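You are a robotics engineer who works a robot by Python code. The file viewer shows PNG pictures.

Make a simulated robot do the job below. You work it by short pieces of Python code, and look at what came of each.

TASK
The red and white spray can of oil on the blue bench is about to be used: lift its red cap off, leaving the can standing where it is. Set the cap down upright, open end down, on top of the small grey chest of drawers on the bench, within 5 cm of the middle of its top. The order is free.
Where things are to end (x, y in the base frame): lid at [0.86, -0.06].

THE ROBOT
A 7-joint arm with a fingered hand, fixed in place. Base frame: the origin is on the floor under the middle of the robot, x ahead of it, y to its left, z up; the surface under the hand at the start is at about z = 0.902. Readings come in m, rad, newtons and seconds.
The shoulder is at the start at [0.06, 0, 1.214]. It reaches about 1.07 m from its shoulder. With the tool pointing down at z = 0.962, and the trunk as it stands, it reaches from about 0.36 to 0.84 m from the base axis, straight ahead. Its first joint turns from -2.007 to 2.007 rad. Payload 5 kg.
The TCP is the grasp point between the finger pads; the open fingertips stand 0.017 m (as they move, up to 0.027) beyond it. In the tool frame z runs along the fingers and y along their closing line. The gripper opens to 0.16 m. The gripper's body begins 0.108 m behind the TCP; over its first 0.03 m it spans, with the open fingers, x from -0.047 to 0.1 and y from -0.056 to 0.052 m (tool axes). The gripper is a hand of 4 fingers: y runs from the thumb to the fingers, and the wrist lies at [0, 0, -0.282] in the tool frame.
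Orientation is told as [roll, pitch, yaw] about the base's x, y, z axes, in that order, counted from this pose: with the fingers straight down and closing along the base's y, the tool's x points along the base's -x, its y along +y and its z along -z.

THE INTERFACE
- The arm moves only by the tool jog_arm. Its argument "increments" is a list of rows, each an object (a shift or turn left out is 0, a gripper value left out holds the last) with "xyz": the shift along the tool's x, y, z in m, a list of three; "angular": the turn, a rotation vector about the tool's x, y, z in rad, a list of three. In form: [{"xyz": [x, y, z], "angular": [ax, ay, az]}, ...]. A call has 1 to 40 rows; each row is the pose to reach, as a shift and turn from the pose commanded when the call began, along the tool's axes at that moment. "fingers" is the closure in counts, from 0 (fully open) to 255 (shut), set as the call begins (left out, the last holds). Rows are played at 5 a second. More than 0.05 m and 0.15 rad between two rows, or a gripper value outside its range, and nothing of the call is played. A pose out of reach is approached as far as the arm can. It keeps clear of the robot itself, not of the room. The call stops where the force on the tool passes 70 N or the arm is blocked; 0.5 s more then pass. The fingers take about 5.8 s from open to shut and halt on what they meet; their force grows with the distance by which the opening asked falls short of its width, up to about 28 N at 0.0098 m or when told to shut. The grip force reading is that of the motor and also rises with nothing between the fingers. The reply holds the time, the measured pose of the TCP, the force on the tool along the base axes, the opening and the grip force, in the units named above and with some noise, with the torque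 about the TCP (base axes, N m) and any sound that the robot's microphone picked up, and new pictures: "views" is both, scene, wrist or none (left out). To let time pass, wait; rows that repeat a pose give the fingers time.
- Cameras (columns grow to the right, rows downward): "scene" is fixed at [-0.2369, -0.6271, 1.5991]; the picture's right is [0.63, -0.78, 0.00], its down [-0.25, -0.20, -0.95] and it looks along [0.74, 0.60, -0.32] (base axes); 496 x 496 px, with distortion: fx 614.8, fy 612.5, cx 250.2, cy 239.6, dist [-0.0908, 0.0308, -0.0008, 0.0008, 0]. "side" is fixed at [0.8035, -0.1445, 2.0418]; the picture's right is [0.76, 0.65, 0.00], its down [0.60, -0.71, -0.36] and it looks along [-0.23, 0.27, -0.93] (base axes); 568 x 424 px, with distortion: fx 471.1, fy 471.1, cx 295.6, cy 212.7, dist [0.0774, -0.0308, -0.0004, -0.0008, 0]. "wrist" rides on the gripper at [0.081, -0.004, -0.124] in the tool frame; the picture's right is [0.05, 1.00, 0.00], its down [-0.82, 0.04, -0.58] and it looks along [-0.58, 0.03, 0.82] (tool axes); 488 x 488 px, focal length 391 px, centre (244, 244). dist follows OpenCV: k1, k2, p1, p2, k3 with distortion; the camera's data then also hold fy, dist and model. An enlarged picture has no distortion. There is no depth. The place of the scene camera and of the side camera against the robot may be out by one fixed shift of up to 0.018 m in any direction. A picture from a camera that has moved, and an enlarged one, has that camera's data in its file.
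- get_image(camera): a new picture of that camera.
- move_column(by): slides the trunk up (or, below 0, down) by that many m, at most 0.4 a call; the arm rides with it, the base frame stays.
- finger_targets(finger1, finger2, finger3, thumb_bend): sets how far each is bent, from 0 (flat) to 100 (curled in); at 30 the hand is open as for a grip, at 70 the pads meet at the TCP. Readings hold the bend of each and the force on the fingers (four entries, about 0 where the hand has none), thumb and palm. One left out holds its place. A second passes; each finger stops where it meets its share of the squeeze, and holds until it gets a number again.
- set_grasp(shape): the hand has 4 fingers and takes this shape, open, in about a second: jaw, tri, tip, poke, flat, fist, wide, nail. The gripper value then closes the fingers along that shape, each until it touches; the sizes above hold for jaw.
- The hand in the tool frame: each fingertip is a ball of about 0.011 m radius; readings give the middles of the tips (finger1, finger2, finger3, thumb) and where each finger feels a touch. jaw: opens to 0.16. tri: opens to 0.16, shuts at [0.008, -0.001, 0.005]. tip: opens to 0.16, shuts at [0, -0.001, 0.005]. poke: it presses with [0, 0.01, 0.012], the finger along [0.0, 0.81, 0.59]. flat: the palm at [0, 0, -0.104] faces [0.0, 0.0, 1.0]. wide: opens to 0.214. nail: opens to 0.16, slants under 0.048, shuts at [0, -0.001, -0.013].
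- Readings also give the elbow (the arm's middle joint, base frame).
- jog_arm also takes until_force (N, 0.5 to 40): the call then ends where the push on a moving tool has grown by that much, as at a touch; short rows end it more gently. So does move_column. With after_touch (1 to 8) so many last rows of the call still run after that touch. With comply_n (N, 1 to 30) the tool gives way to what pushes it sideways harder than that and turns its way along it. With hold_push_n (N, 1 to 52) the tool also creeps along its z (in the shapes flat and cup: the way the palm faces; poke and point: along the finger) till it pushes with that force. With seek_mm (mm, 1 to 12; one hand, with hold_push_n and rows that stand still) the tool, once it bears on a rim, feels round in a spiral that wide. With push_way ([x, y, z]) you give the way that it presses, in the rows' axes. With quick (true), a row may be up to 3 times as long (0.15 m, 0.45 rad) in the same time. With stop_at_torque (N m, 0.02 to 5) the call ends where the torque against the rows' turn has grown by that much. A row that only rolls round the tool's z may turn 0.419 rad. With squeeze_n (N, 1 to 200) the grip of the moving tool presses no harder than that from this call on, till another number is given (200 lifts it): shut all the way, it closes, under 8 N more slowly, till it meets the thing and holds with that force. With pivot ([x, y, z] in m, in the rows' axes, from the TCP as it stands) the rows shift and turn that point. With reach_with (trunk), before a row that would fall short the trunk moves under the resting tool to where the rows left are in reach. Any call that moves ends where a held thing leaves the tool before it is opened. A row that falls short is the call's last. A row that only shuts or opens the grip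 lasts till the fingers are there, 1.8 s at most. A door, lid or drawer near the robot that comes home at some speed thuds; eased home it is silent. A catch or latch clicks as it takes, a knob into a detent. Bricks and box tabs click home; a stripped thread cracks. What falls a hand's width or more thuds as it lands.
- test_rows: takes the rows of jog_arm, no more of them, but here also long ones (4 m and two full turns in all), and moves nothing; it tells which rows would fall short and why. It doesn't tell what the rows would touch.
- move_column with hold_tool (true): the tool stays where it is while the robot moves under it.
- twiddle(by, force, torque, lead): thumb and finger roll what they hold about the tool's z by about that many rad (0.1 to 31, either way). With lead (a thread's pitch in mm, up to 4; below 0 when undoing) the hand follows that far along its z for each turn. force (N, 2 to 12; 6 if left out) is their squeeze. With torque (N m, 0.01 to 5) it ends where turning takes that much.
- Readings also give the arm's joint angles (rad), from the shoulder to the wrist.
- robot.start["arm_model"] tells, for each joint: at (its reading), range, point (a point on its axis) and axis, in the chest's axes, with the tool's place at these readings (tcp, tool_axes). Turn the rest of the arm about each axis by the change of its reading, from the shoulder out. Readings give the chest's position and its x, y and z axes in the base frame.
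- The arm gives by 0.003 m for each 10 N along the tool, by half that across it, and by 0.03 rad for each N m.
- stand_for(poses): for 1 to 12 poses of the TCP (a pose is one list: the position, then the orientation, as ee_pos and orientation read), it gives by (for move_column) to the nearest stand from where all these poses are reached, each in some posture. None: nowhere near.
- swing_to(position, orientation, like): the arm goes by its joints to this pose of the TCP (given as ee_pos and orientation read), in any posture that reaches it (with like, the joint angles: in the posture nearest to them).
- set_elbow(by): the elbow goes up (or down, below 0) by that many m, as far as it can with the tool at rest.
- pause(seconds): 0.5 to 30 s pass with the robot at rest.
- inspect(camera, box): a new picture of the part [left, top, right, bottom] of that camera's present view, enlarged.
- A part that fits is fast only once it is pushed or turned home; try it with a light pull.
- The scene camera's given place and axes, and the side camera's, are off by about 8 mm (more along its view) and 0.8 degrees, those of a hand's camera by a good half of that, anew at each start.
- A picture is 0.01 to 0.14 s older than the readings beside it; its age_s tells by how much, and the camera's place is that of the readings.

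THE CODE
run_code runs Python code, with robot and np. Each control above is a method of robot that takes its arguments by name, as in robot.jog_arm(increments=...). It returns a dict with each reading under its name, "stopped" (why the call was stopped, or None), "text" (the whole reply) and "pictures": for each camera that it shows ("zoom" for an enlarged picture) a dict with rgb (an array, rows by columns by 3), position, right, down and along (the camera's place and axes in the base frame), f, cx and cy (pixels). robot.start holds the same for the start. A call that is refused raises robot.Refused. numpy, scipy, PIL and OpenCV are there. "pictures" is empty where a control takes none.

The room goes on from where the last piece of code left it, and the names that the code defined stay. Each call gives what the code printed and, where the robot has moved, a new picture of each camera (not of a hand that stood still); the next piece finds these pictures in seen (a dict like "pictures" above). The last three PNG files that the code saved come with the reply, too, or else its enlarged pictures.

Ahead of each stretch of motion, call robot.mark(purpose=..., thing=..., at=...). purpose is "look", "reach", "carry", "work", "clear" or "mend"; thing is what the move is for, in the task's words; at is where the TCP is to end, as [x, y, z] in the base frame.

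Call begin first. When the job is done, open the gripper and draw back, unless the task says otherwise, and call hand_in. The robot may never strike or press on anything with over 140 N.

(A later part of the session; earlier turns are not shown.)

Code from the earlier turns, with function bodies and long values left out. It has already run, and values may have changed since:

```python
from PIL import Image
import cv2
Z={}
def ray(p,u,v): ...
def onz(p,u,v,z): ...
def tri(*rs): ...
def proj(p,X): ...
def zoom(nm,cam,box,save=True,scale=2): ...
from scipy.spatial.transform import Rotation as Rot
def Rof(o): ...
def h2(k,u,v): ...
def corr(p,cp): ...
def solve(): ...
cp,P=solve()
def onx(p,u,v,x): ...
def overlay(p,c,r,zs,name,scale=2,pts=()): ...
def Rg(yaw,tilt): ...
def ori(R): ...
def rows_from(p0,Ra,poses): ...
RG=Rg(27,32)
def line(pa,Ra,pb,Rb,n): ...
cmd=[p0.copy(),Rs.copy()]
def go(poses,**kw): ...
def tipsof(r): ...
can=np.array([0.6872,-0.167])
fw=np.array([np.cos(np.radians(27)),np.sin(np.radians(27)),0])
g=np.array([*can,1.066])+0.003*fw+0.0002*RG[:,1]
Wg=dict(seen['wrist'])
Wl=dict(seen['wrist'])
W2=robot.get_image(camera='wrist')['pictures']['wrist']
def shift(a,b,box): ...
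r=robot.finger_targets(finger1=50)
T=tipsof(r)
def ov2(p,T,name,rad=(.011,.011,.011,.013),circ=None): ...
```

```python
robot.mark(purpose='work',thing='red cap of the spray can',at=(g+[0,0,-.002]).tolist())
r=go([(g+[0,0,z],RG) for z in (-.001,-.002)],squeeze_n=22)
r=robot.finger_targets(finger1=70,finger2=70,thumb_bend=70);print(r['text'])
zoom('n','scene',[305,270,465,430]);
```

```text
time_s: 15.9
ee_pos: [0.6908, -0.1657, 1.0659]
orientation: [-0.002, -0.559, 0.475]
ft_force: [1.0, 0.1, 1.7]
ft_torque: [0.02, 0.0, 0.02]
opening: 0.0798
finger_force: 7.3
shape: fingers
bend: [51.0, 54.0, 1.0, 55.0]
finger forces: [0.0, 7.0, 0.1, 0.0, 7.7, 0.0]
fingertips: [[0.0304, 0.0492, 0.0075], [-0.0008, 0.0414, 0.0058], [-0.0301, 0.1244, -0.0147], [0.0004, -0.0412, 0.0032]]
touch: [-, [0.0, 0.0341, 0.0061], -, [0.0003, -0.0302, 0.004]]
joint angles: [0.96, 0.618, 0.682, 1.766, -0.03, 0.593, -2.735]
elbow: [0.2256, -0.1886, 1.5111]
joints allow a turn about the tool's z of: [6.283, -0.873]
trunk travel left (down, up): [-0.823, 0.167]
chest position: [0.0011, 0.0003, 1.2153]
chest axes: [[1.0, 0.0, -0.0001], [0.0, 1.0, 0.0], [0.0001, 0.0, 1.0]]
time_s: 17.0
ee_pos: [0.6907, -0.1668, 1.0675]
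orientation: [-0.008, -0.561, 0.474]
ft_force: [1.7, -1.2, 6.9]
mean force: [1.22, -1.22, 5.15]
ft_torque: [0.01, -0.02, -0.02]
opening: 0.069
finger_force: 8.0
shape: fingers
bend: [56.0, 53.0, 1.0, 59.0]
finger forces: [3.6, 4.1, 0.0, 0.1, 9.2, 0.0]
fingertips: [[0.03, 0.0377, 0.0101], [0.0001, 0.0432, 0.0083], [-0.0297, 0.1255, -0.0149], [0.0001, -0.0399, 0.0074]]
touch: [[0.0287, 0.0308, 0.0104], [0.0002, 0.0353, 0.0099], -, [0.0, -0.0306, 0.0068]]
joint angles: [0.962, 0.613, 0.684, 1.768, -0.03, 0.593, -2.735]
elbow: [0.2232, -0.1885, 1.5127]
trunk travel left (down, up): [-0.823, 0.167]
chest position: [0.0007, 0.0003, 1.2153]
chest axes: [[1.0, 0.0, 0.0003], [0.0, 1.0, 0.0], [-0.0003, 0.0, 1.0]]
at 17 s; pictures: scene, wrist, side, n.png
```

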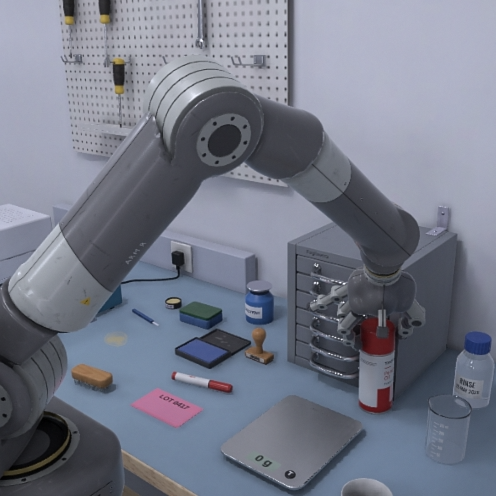

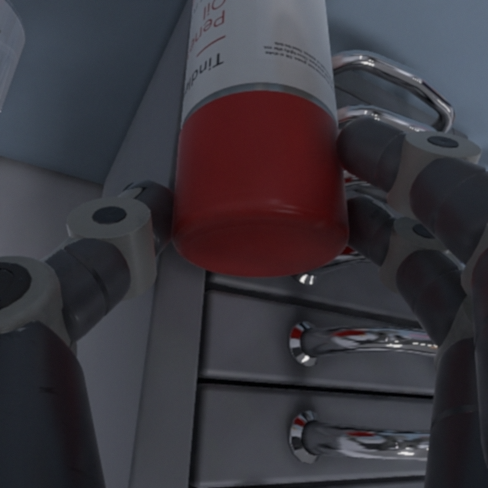

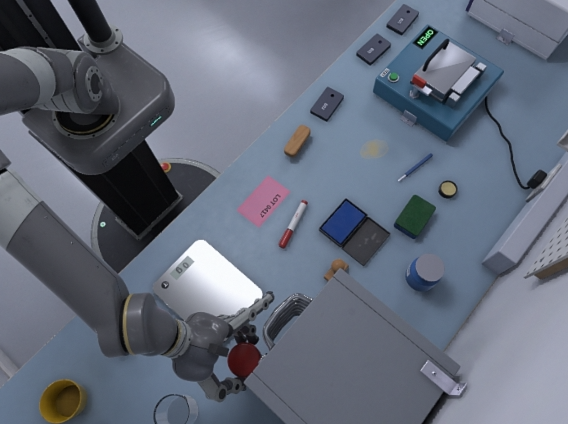

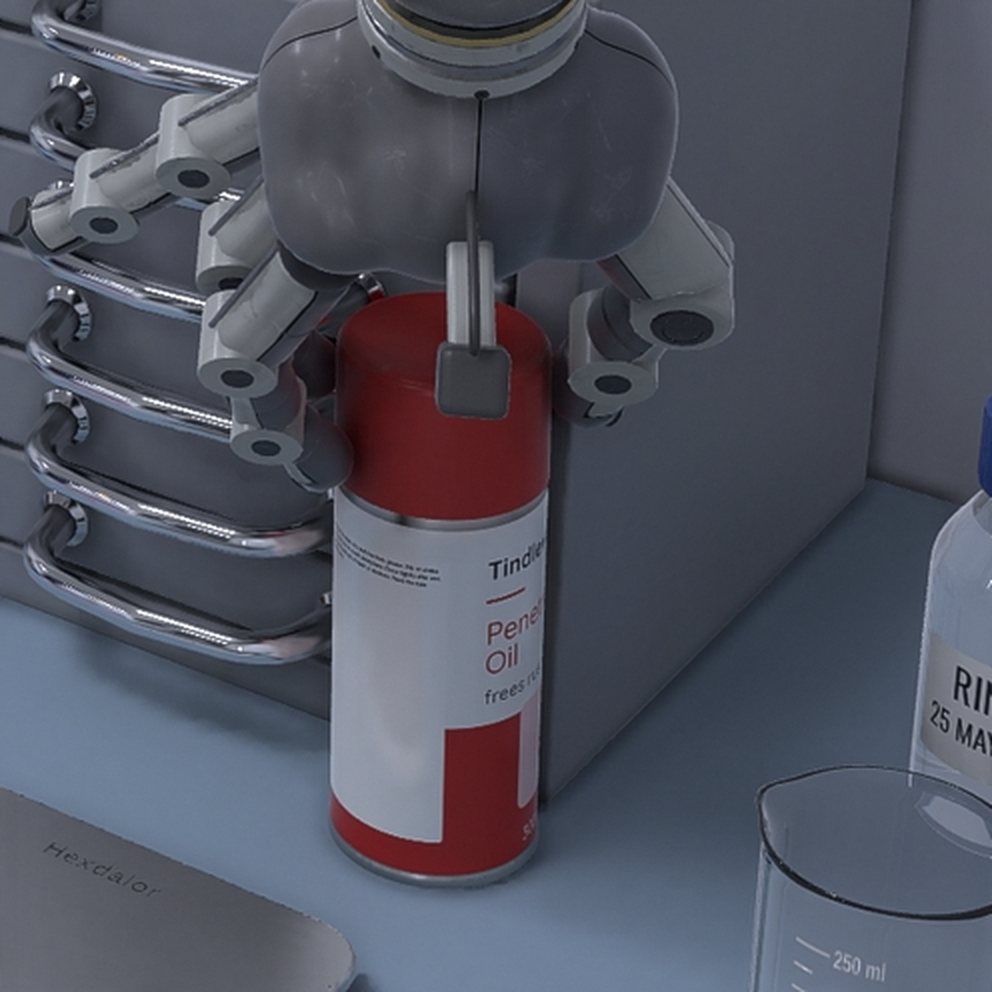

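```python
yt=RG[:,1].copy()
def sync(r): cmd[:]=[np.array(r['ee_pos']),Rof(r['orientation'])]
def rock(r,piv,axis,angs,shifts=None,**kw):
    p=np.array(r['ee_pos']);R=Rof(r['orientation'])
    if shifts is None: shifts=[np.zeros(3)]*len(angs)
    rows=[{'xyz':(R.T@np.array(s)).tolist(),'angular':(R.T@axis*a).tolist()} for a,s in zip(angs,shifts)]
    if 'hold_push_n' in kw: kw['push_way']=(R.T@np.array([0,0,-1.])).tolist()
    r=robot.jog_arm(increments=rows,pivot=(R.T@(piv-p)).tolist(),**kw);print(r['text']);sync(r);return r
seam=np.array([0.6875,-0.165,1.033])
robot.mark(purpose='work',thing='red cap of the spray can',at=(g-0.003*yt).tolist())
r=rock(r,seam-0.032*yt,fw,[0,0,.01,.02,.03,.04,.05,.06,.07,.07,.07],hold_push_n=8,squeeze_n=25)
zoom('n','scene',[305,270,465,430]);
```

```text
time_s: 19.3
ee_pos: [0.692, -0.1678, 1.0673]
orientation: [0.075, -0.563, 0.431]
ft_force: [1.8, 0.3, 3.8]
mean force: [0.36, 0.35, 4.46]
ft_torque: [-0.08, -0.07, -0.01]
opening: 0.0685
finger_force: 7.6
shape: fingers
bend: [56.0, 53.0, 1.0, 60.0]
finger forces: [3.2, 4.1, 0.0, 0.1, 7.4, 0.0]
fingertips: [[0.03, 0.0377, 0.0101], [0.0007, 0.0424, 0.011], [-0.0297, 0.1255, -0.0149], [0.0001, -0.0399, 0.0074]]
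touch: [[0.0284, 0.0299, 0.0113], [-0.0006, 0.0355, 0.0097], -, [0.0002, -0.0299, 0.0079]]
joint angles: [0.977, 0.651, 0.695, 1.717, -0.033, 0.682, -2.761]
elbow: [0.228, -0.1999, 1.5047]
joints allow a turn about the tool's z of: [6.283, -0.873]
trunk travel left (down, up): [-0.823, 0.167]
chest position: [0.0008, 0.0003, 1.2153]
chest axes: [[1.0, 0.0001, 0.0002], [-0.0001, 1.0, 0.0], [-0.0002, 0.0, 1.0]]
at 19 s; pictures: scene, wrist, side, n.png
```

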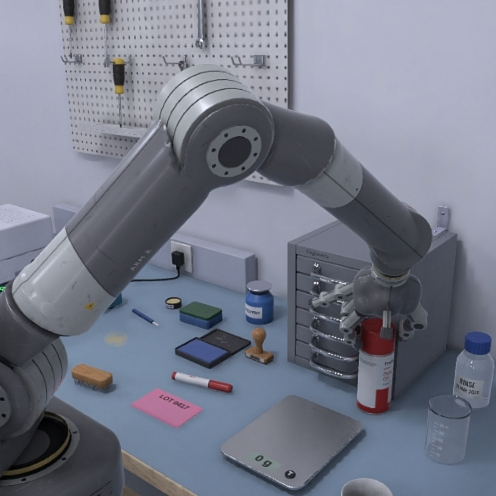

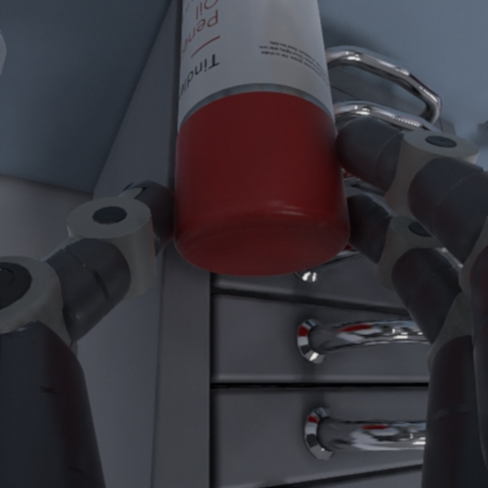

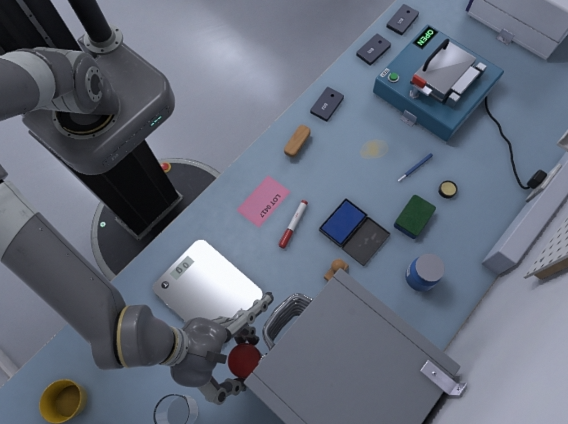

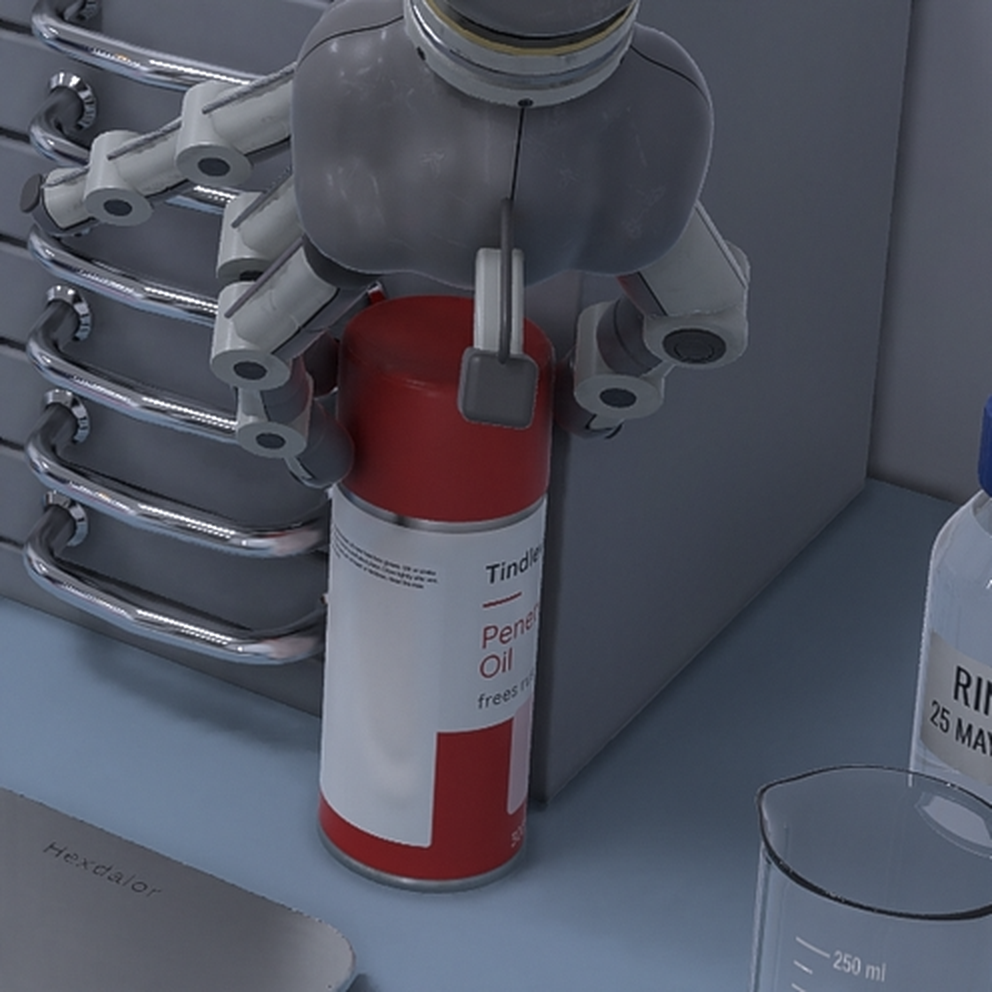

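```python
robot.mark(purpose='work',thing='red cap of the spray can',at=list(r['ee_pos']))
r=robot.jog_arm(increments=[{'xyz':[0,0,0]}],fingers=255,squeeze_n=26);print(r['text'])
r=robot.finger_targets(finger3=2);print(r['text'])
zoom('n','scene',[305,270,465,430]);
```

```text
time_s: 20.0
ee_pos: [0.6906, -0.1666, 1.0667]
orientation: [0.075, -0.56, 0.43]
ft_force: [-0.3, 1.0, 1.6]
mean force: [0.62, 0.28, 3.18]
ft_torque: [-0.09, -0.03, 0.01]
opening: 0.0458
finger_force: 25.6
shape: tri
bend: [57.0, 54.0, 11.0, 58.0]
finger forces: [18.2, 19.9, 0.0, 0.1, 37.1, 0.0]
fingertips: [[0.0297, 0.0352, 0.0082], [-0.0007, 0.0409, 0.0085], [-0.0294, 0.1137, -0.006], [0.0001, -0.0396, 0.0058]]
touch: [[0.0277, 0.0282, 0.0083], [0.0005, 0.0332, 0.0083], -, [0.0003, -0.0318, 0.0059]]
joint angles: [0.976, 0.653, 0.693, 1.717, -0.035, 0.682, -2.759]
elbow: [0.2255, -0.2008, 1.501]
joints allow a turn about the tool's z of: [6.283, -0.873]
trunk travel left (down, up): [-0.823, 0.167]
chest position: [0.001, 0.0003, 1.2152]
chest axes: [[1.0, 0.0, 0.0], [0.0, 1.0, 0.0], [0.0, 0.0, 1.0]]
time_s: 20.9
ee_pos: [0.691, -0.1667, 1.0666]
orientation: [0.077, -0.56, 0.43]
ft_force: [0.2, 1.2, 2.0]
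mean force: [-0.23, 0.42, 0.69]
ft_torque: [-0.02, 0.0, 0.0]
opening: 0.0663
finger_force: 26.9
shape: fingers
bend: [57.0, 54.0, 3.0, 58.0]
finger forces: [12.8, 13.7, 0.0, 0.0, 25.8, 0.0]
fingertips: [[0.0297, 0.0352, 0.0082], [-0.0007, 0.0409, 0.0085], [-0.0297, 0.1243, -0.0136], [0.0, -0.0397, 0.0048]]
touch: [[0.0279, 0.0281, 0.0093], [-0.0002, 0.0345, 0.0078], -, [-0.0003, -0.0308, 0.0058]]
joint angles: [0.976, 0.654, 0.693, 1.716, -0.035, 0.684, -2.761]
elbow: [0.2269, -0.2012, 1.5039]
trunk travel left (down, up): [-0.823, 0.167]
chest position: [0.001, 0.0003, 1.2152]
chest axes: [[1.0, 0.0, 0.0], [0.0, 1.0, 0.0], [0.0, 0.0, 1.0]]
at 21 s; pictures: scene, wrist, side, n.png
```

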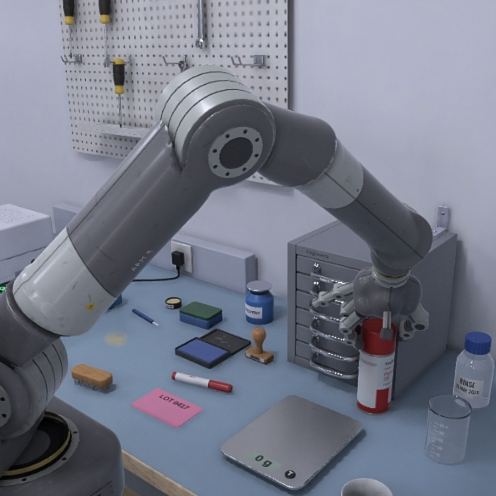

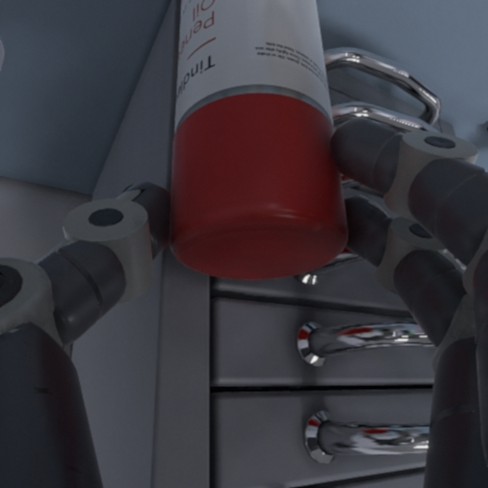

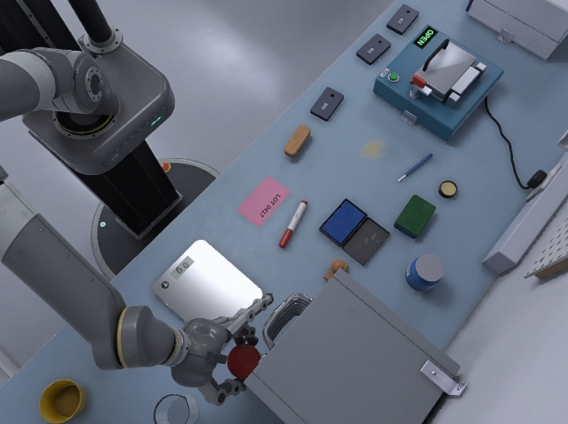

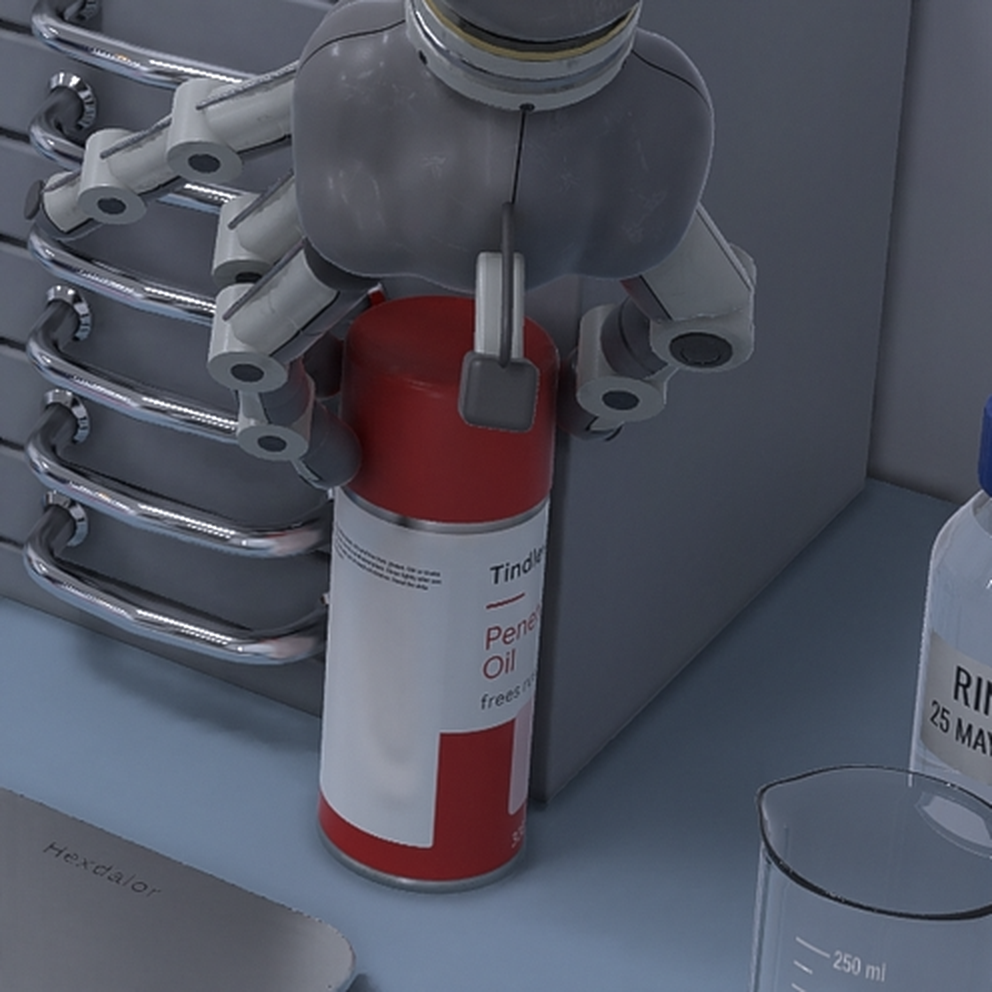

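```python
seam=np.array([0.6875,-0.166,1.033])
robot.mark(purpose='work',thing='red cap of the spray can',at=(g+0.002*yt).tolist())
angs=[0,0,0,0,-.012,-.024,-.036,-.048,-.06,-.072,-.084,-.084]
dz=lambda z:np.array([0,0,z])
r=rock(r,seam+0.032*yt,fw,angs,shifts=[dz(-.001)]+[dz(-.0015)]*11,hold_push_n=12)
zoom('n','scene',[305,270,465,430]);zoom('p','wrist',[140,0,380,240]);
```

```text
time_s: 23.7
ee_pos: [0.689, -0.1628, 1.0662]
orientation: [0.006, -0.556, 0.467]
ft_force: [-0.2, 1.7, 8.8]
ft_torque: [0.55, 0.36, -0.05]
opening: 0.0666
finger_force: 28.2
shape: fingers
bend: [57.0, 54.0, 3.0, 57.0]
finger forces: [13.8, 14.6, 0.0, 0.0, 26.4, 0.0]
fingertips: [[0.03, 0.0344, 0.0077], [0.0002, 0.0413, 0.0081], [-0.0297, 0.1243, -0.0136], [0.0, -0.0397, 0.0048]]
touch: [[0.0276, 0.0281, 0.0098], [0.0005, 0.034, 0.008], -, [-0.0004, -0.0308, 0.0047]]
joint angles: [0.956, 0.618, 0.682, 1.766, -0.035, 0.602, -2.726]
elbow: [0.2255, -0.1893, 1.5144]
joints allow a turn about the tool's z of: [6.283, -0.873]
trunk travel left (down, up): [-0.823, 0.167]
chest position: [-0.0006, 0.0002, 1.2136]
chest axes: [[1.0, 0.0001, 0.0005], [-0.0001, 1.0, -0.0005], [-0.0005, 0.0005, 1.0]]
at 24 s; pictures: scene, wrist, side, n.png, p.png
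```

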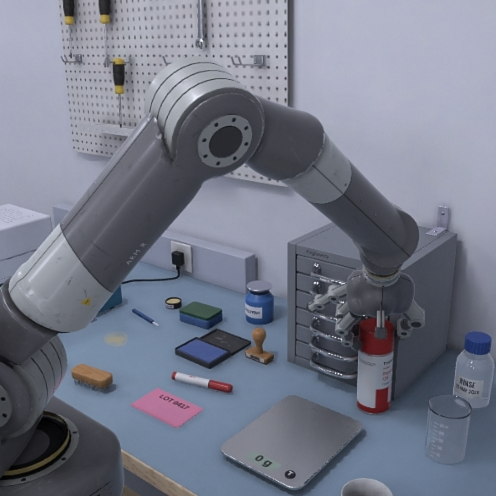

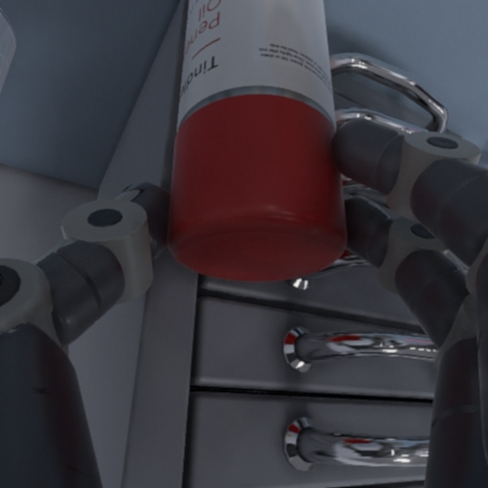

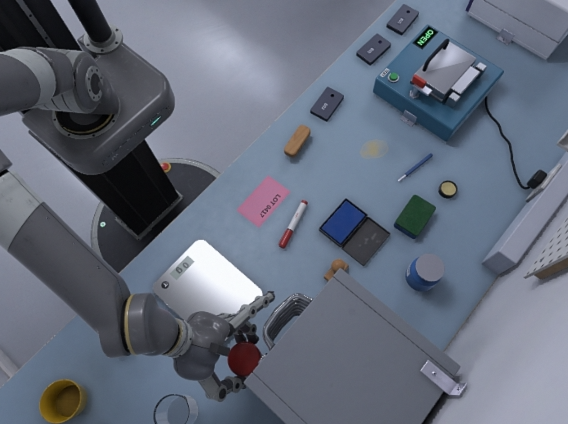

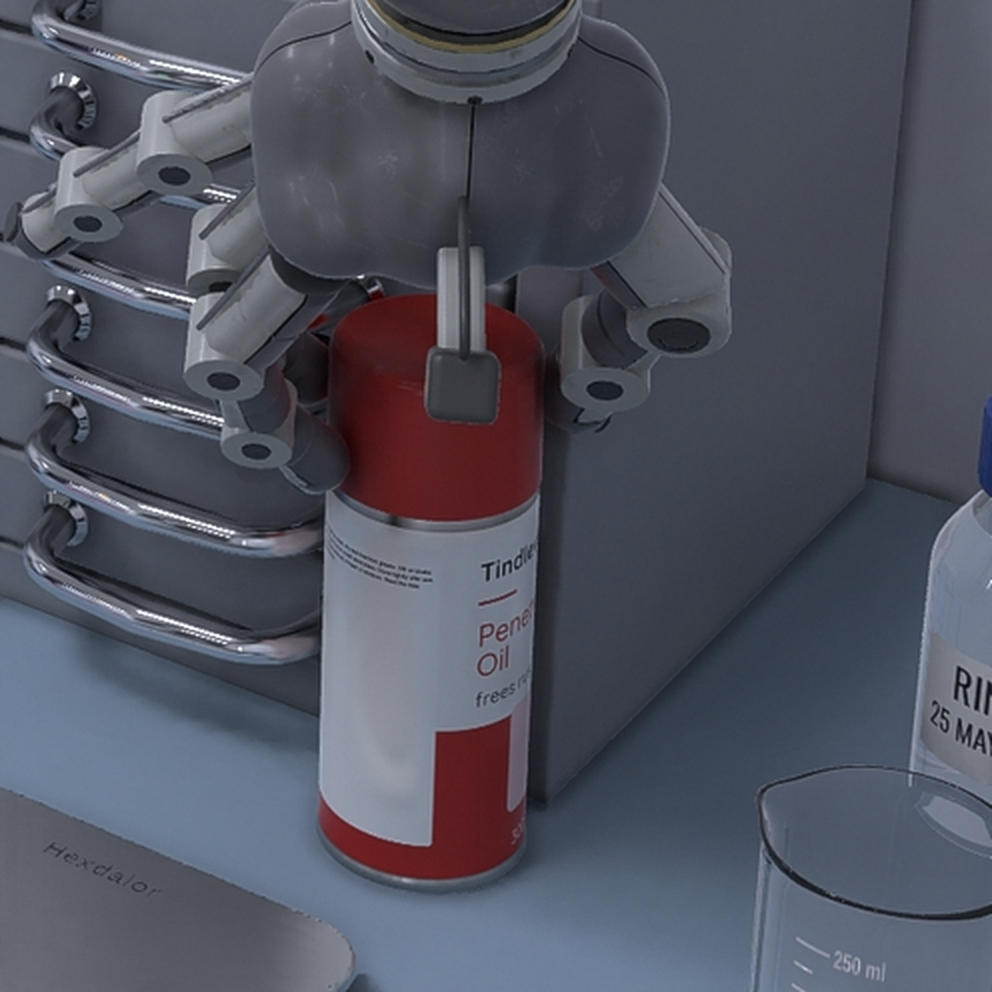

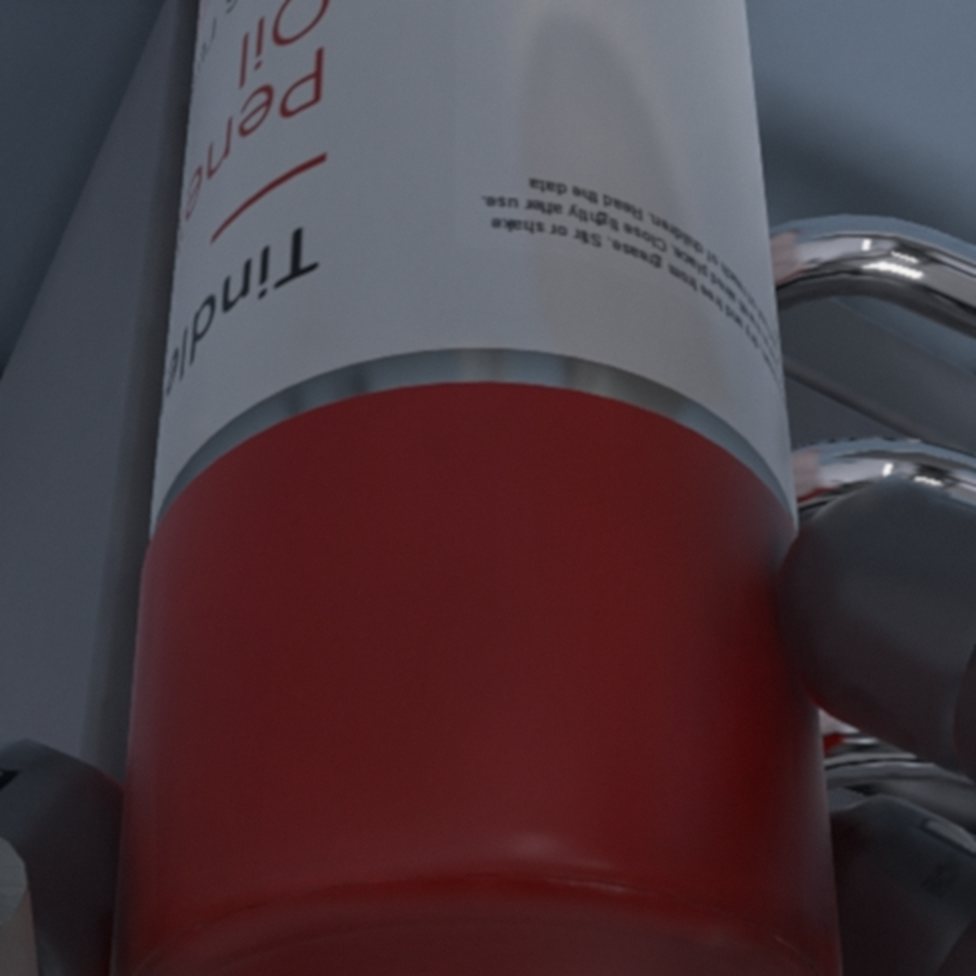

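```python
seam=np.array([0.686,-0.163,1.033])
robot.mark(purpose='work',thing='red cap of the spray can',at=(g+0.002*yt).tolist())
angs=np.linspace(-.01,-.06,6)
r=rock(r,seam+0.032*yt,fw,angs,shifts=[yt*a*0.04 for a in angs],hold_push_n=12)
zoom('n','scene',[305,270,465,430]);zoom('p','wrist',[140,0,380,240]);
```

```text
time_s: 25.4
ee_pos: [0.6869, -0.1626, 1.0663]
orientation: [-0.046, -0.557, 0.491]
ft_force: [-1.5, 3.4, 9.3]
ft_torque: [0.88, 0.53, -0.01]
opening: 0.0669
finger_force: 28.1
shape: fingers
bend: [58.0, 55.0, 3.0, 57.0]
finger forces: [14.3, 15.3, 0.1, 0.1, 25.6, 0.1]
fingertips: [[0.03, 0.0344, 0.0077], [0.0002, 0.0413, 0.0081], [-0.0297, 0.1243, -0.0136], [0.0004, -0.0413, 0.0054]]
touch: [[0.0283, 0.0277, 0.0087], [-0.0002, 0.0329, 0.0076], -, [-0.0007, -0.0325, 0.0042]]
joint angles: [0.949, 0.593, 0.677, 1.799, -0.033, 0.541, -2.705]
elbow: [0.2205, -0.1807, 1.5166]
joints allow a turn about the tool's z of: [6.283, -1.047]
trunk travel left (down, up): [-0.823, 0.167]
chest position: [-0.0007, 0.0001, 1.2137]
chest axes: [[1.0, 0.0, 0.0006], [0.0, 1.0, -0.0004], [-0.0006, 0.0004, 1.0]]
at 25 s; pictures: scene, wrist, side, n.png, p.png
```

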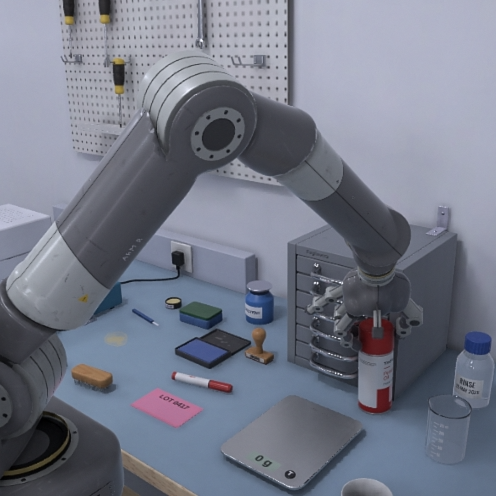

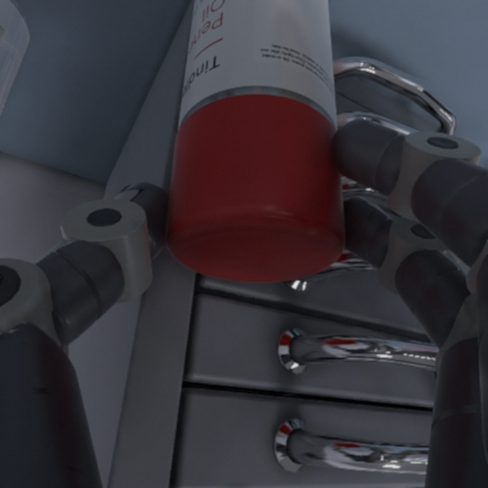

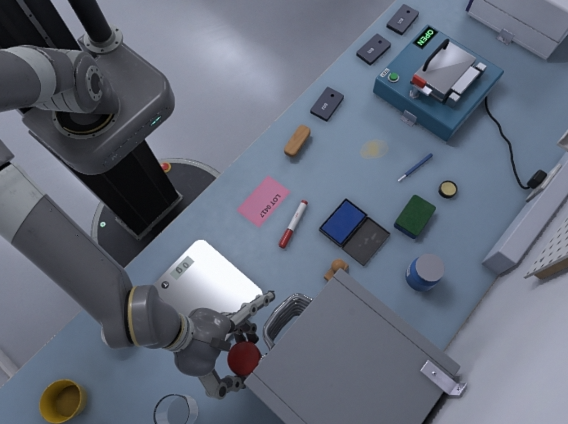

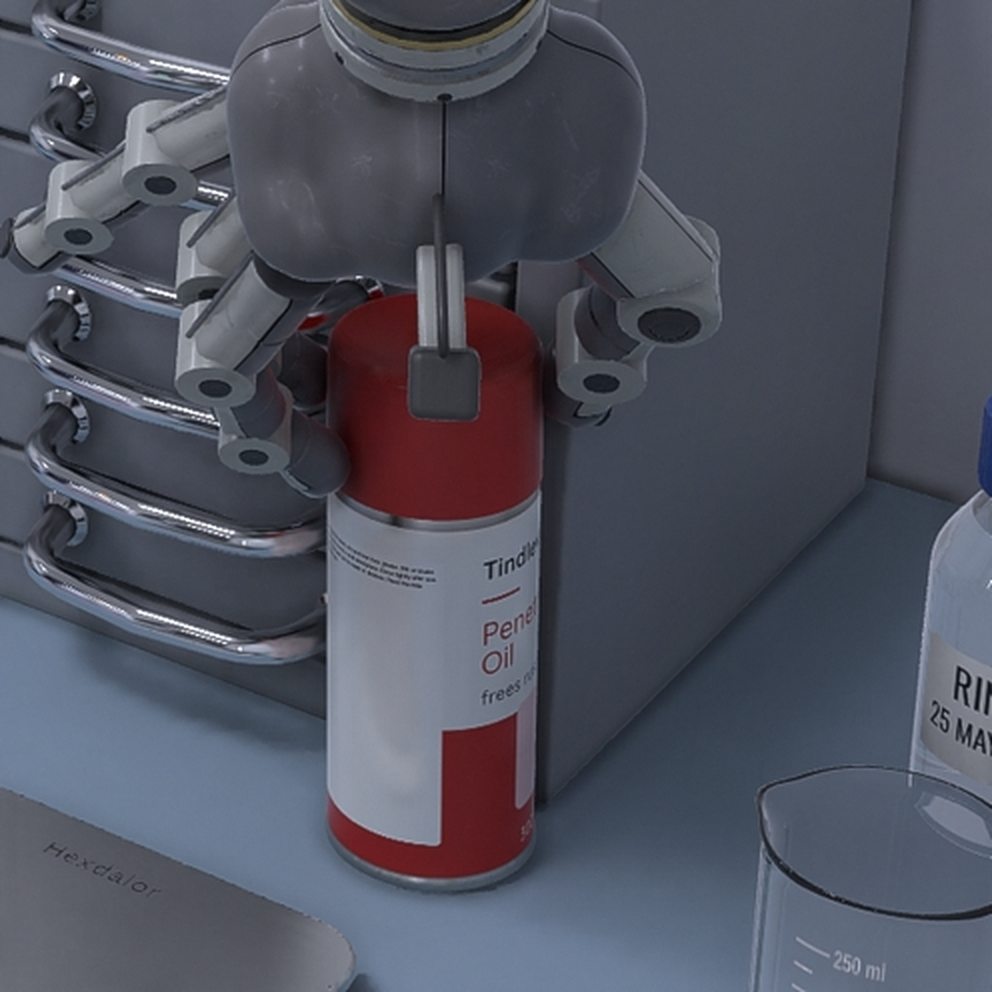

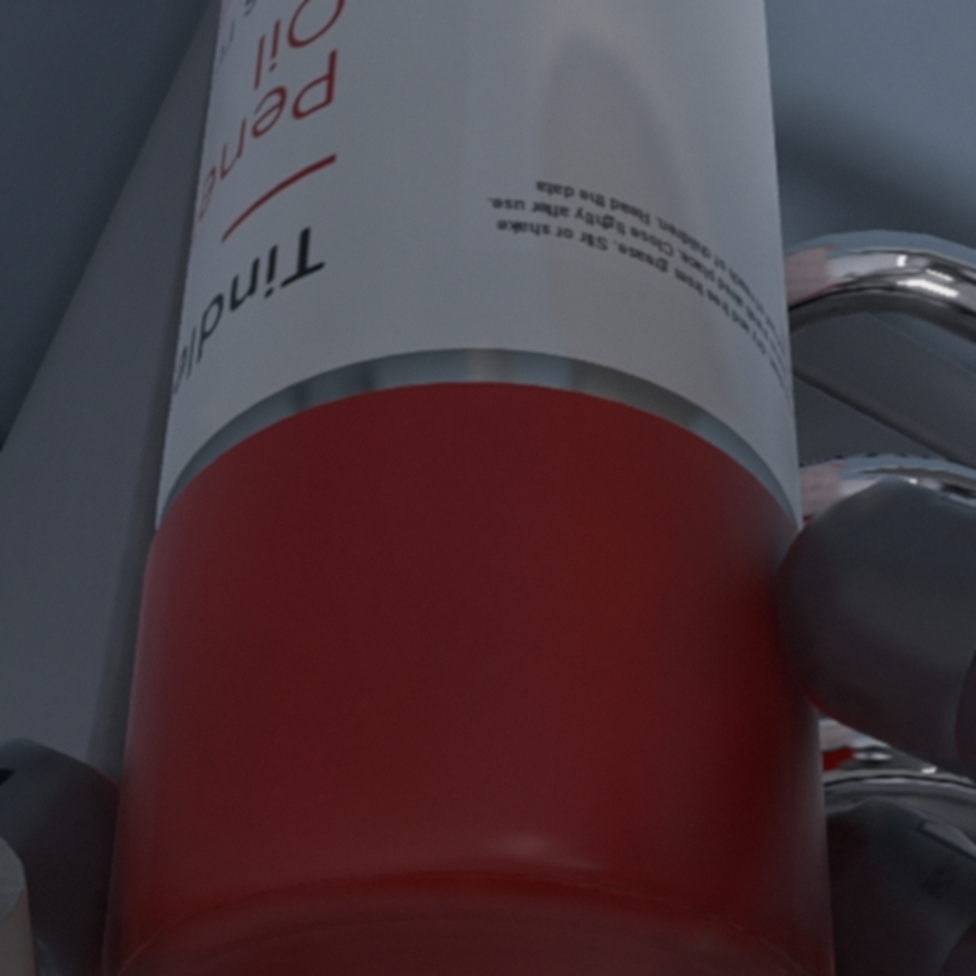

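```python
robot.mark(purpose='work',thing='red cap of the spray can',at=[0.689,-0.165,1.069])
s=np.linspace(1/8,1,8).tolist()+[1,1]
r=rock(r,np.array([0.685,-0.164,1.033]),fw,[.10*k for k in s],shifts=[dz(.005*k*k) for k in s])
zoom('n','scene',[305,270,465,430],save=False);overlay(corr(Z['n'],cp),can,.0325,[.903,1.033,1.075],'on.png')
```

```text
time_s: 27.7
ee_pos: [0.6921, -0.1686, 1.0659]
orientation: [0.033, -0.555, 0.449]
ft_force: [-0.6, -0.4, -3.7]
mean force: [-0.21, 0.18, -2.49]
ft_torque: [0.0, 0.02, -0.03]
opening: 0.0669
finger_force: 24.0
shape: fingers
bend: [58.0, 55.0, 3.0, 57.0]
finger forces: [11.9, 12.9, 0.1, 0.0, 24.6, 0.1]
fingertips: [[0.03, 0.0344, 0.0077], [0.0002, 0.0413, 0.0081], [-0.0297, 0.1243, -0.0136], [0.0004, -0.0413, 0.0054]]
touch: [[0.0278, 0.0278, 0.0089], [0.0006, 0.0326, 0.0077], -, [-0.0004, -0.031, 0.0057]]
joint angles: [0.965, 0.635, 0.686, 1.738, -0.044, 0.641, -2.735]
elbow: [0.2242, -0.1974, 1.5072]
joints allow a turn about the tool's z of: [6.283, -0.873]
trunk travel left (down, up): [-0.823, 0.167]
chest position: [0.0005, 0.0001, 1.2137]
chest axes: [[1.0, 0.0, -0.0002], [0.0, 1.0, 0.0001], [0.0002, -0.0001, 1.0]]
at 28 s; pictures: scene, wrist, side, on.png
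```

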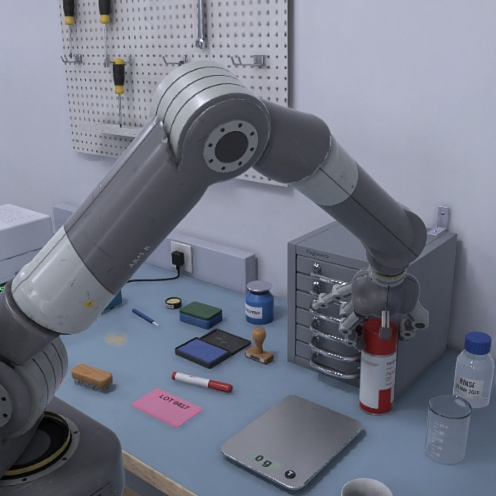

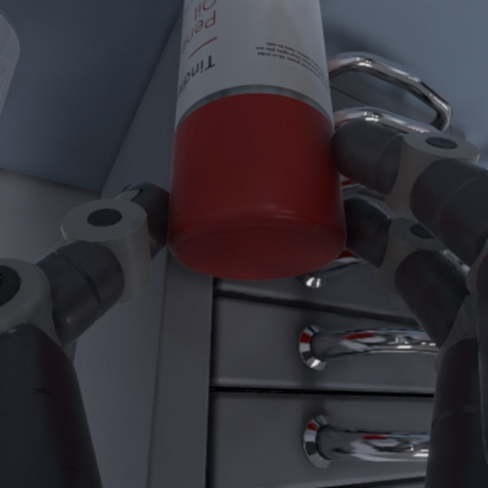

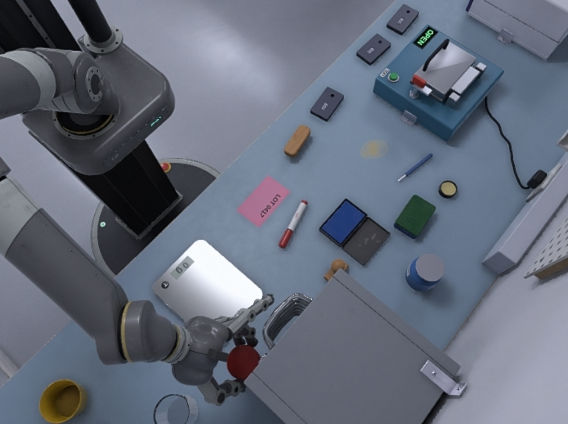

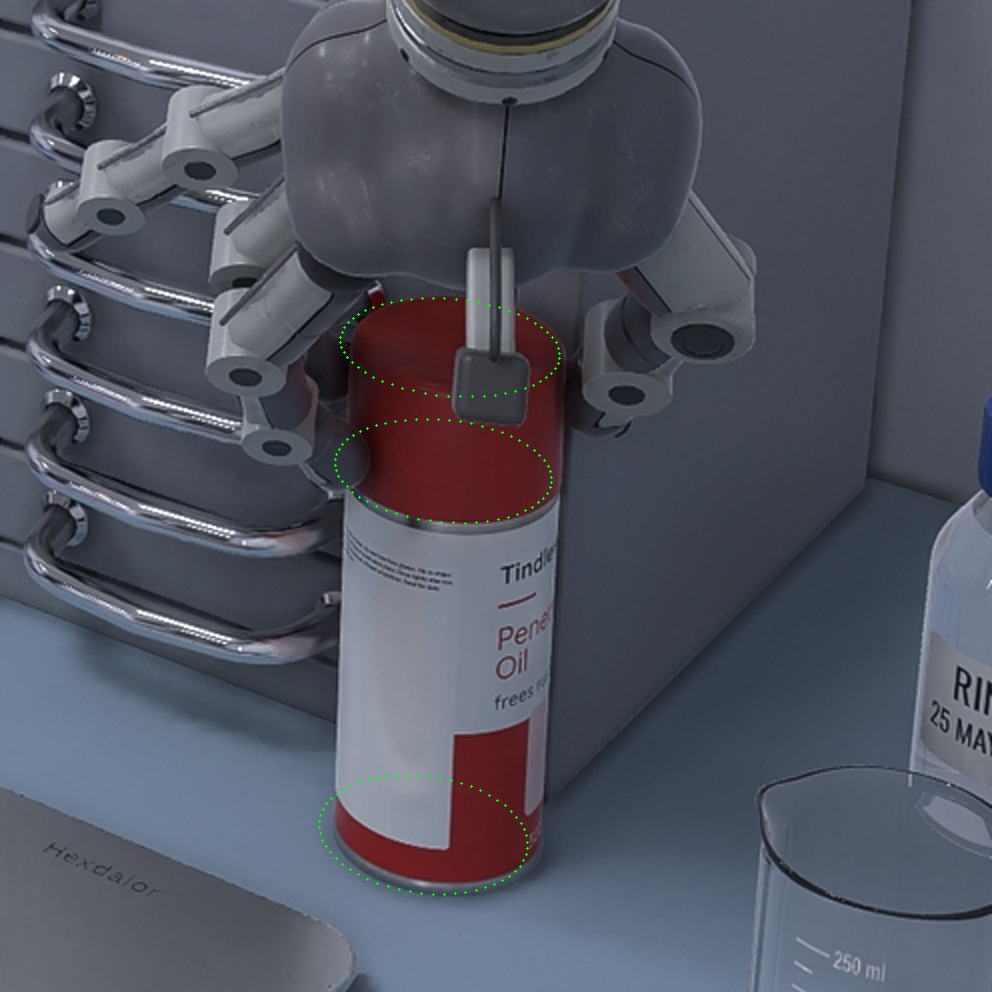

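```python
can2=np.array([0.6893,-0.1708])
R2=Rot.from_rotvec(fw*0.07).as_matrix()@RG
g2=np.array([*can2,1.0465])+0.003*fw+0.0005*yt
tl=np.array([[0.03,0.036,0.0065],[0,0.041,0.0065],[-.03,.124,-.014],[0,-0.042,0.004]])
print(g2+tl@R2.T)
print('body corners',g2+np.array([[-.05,-.056,-.108],[-.05,0,-.10],[-.05,.052,-.108]])@R2.T)
sync(r)
robot.mark(purpose='mend',thing='red cap of the spray can',at=g2.tolist())
pa=cmd[0]+dz(-.0007)
r=go([(pa,cmd[1])]*5+line(pa,cmd[1],g2,R2,5),fingers=128)
T=tipsof(r);print(T,np.linalg.norm(T[:,:2]-can2,axis=1))
zoom('n','scene',[305,270,465,430],save=False);overlay(corr(Z['n'],cp),can2,.0325,[.903,1.033,1.075],'on.png',pts=T)
zoom('m','side',[195,325,290,396],save=False);overlay(corr(Z['m'],cp),can2,.0325,[1.074],'om.png',pts=T)
W=robot.get_image(camera='wrist')['pictures']['wrist'];W['cam']='wrist';overlay(corr(W,cp),can2,.0325,[1.033,1.075],'ow.png',pts=T)
```

```text
[[ 0.6552 -0.1456  1.0277]
 [ 0.6761 -0.1306  1.0439]
 [ 0.6525 -0.0523  1.0829]
 [ 0.7125 -0.2051  1.0402]]
body corners [[ 0.7076 -0.2329  1.1604]
 [ 0.6858 -0.1807  1.1575]
 [ 0.6587 -0.1369  1.1679]]
time_s: 30.9
ee_pos: [0.6903, -0.1661, 1.0484]
orientation: [0.078, -0.562, 0.432]
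ft_force: [0.3, 0.4, 0.3]
ft_torque: [0.0, 0.0, -0.02]
opening: 0.0805
finger_force: 0.1
shape: tri
bend: [50.0, 50.0, 1.0, 50.0]
finger forces: [0.1, 0.0, 0.0, 0.0, 0.0, 0.0]
fingertips: [[0.0301, 0.0516, 0.0059], [0.0006, 0.0511, 0.0077], [-0.0299, 0.1254, -0.0154], [0.0005, -0.0532, 0.0033]]
joint angles: [1.004, 0.702, 0.737, 1.723, -0.096, 0.646, -2.716]
elbow: [0.2281, -0.2162, 1.4923]
joints allow a turn about the tool's z of: [6.283, -0.873]
trunk travel left (down, up): [-0.823, 0.167]
chest position: [0.0003, 0.0006, 1.2133]
chest axes: [[1.0, 0.0, 0.0], [0.0, 1.0, -0.0002], [0.0, 0.0002, 1.0]]
[[ 0.6463 -0.1292  1.0308]
 [ 0.67   -0.1187  1.045 ]
 [ 0.6493 -0.0487  1.0856]
 [ 0.7156 -0.2126  1.0418]] [0.0598 0.0556 0.1285 0.0494]
at 31 s; pictures: scene, wrist, side, on.png, om.png, ow.png
```

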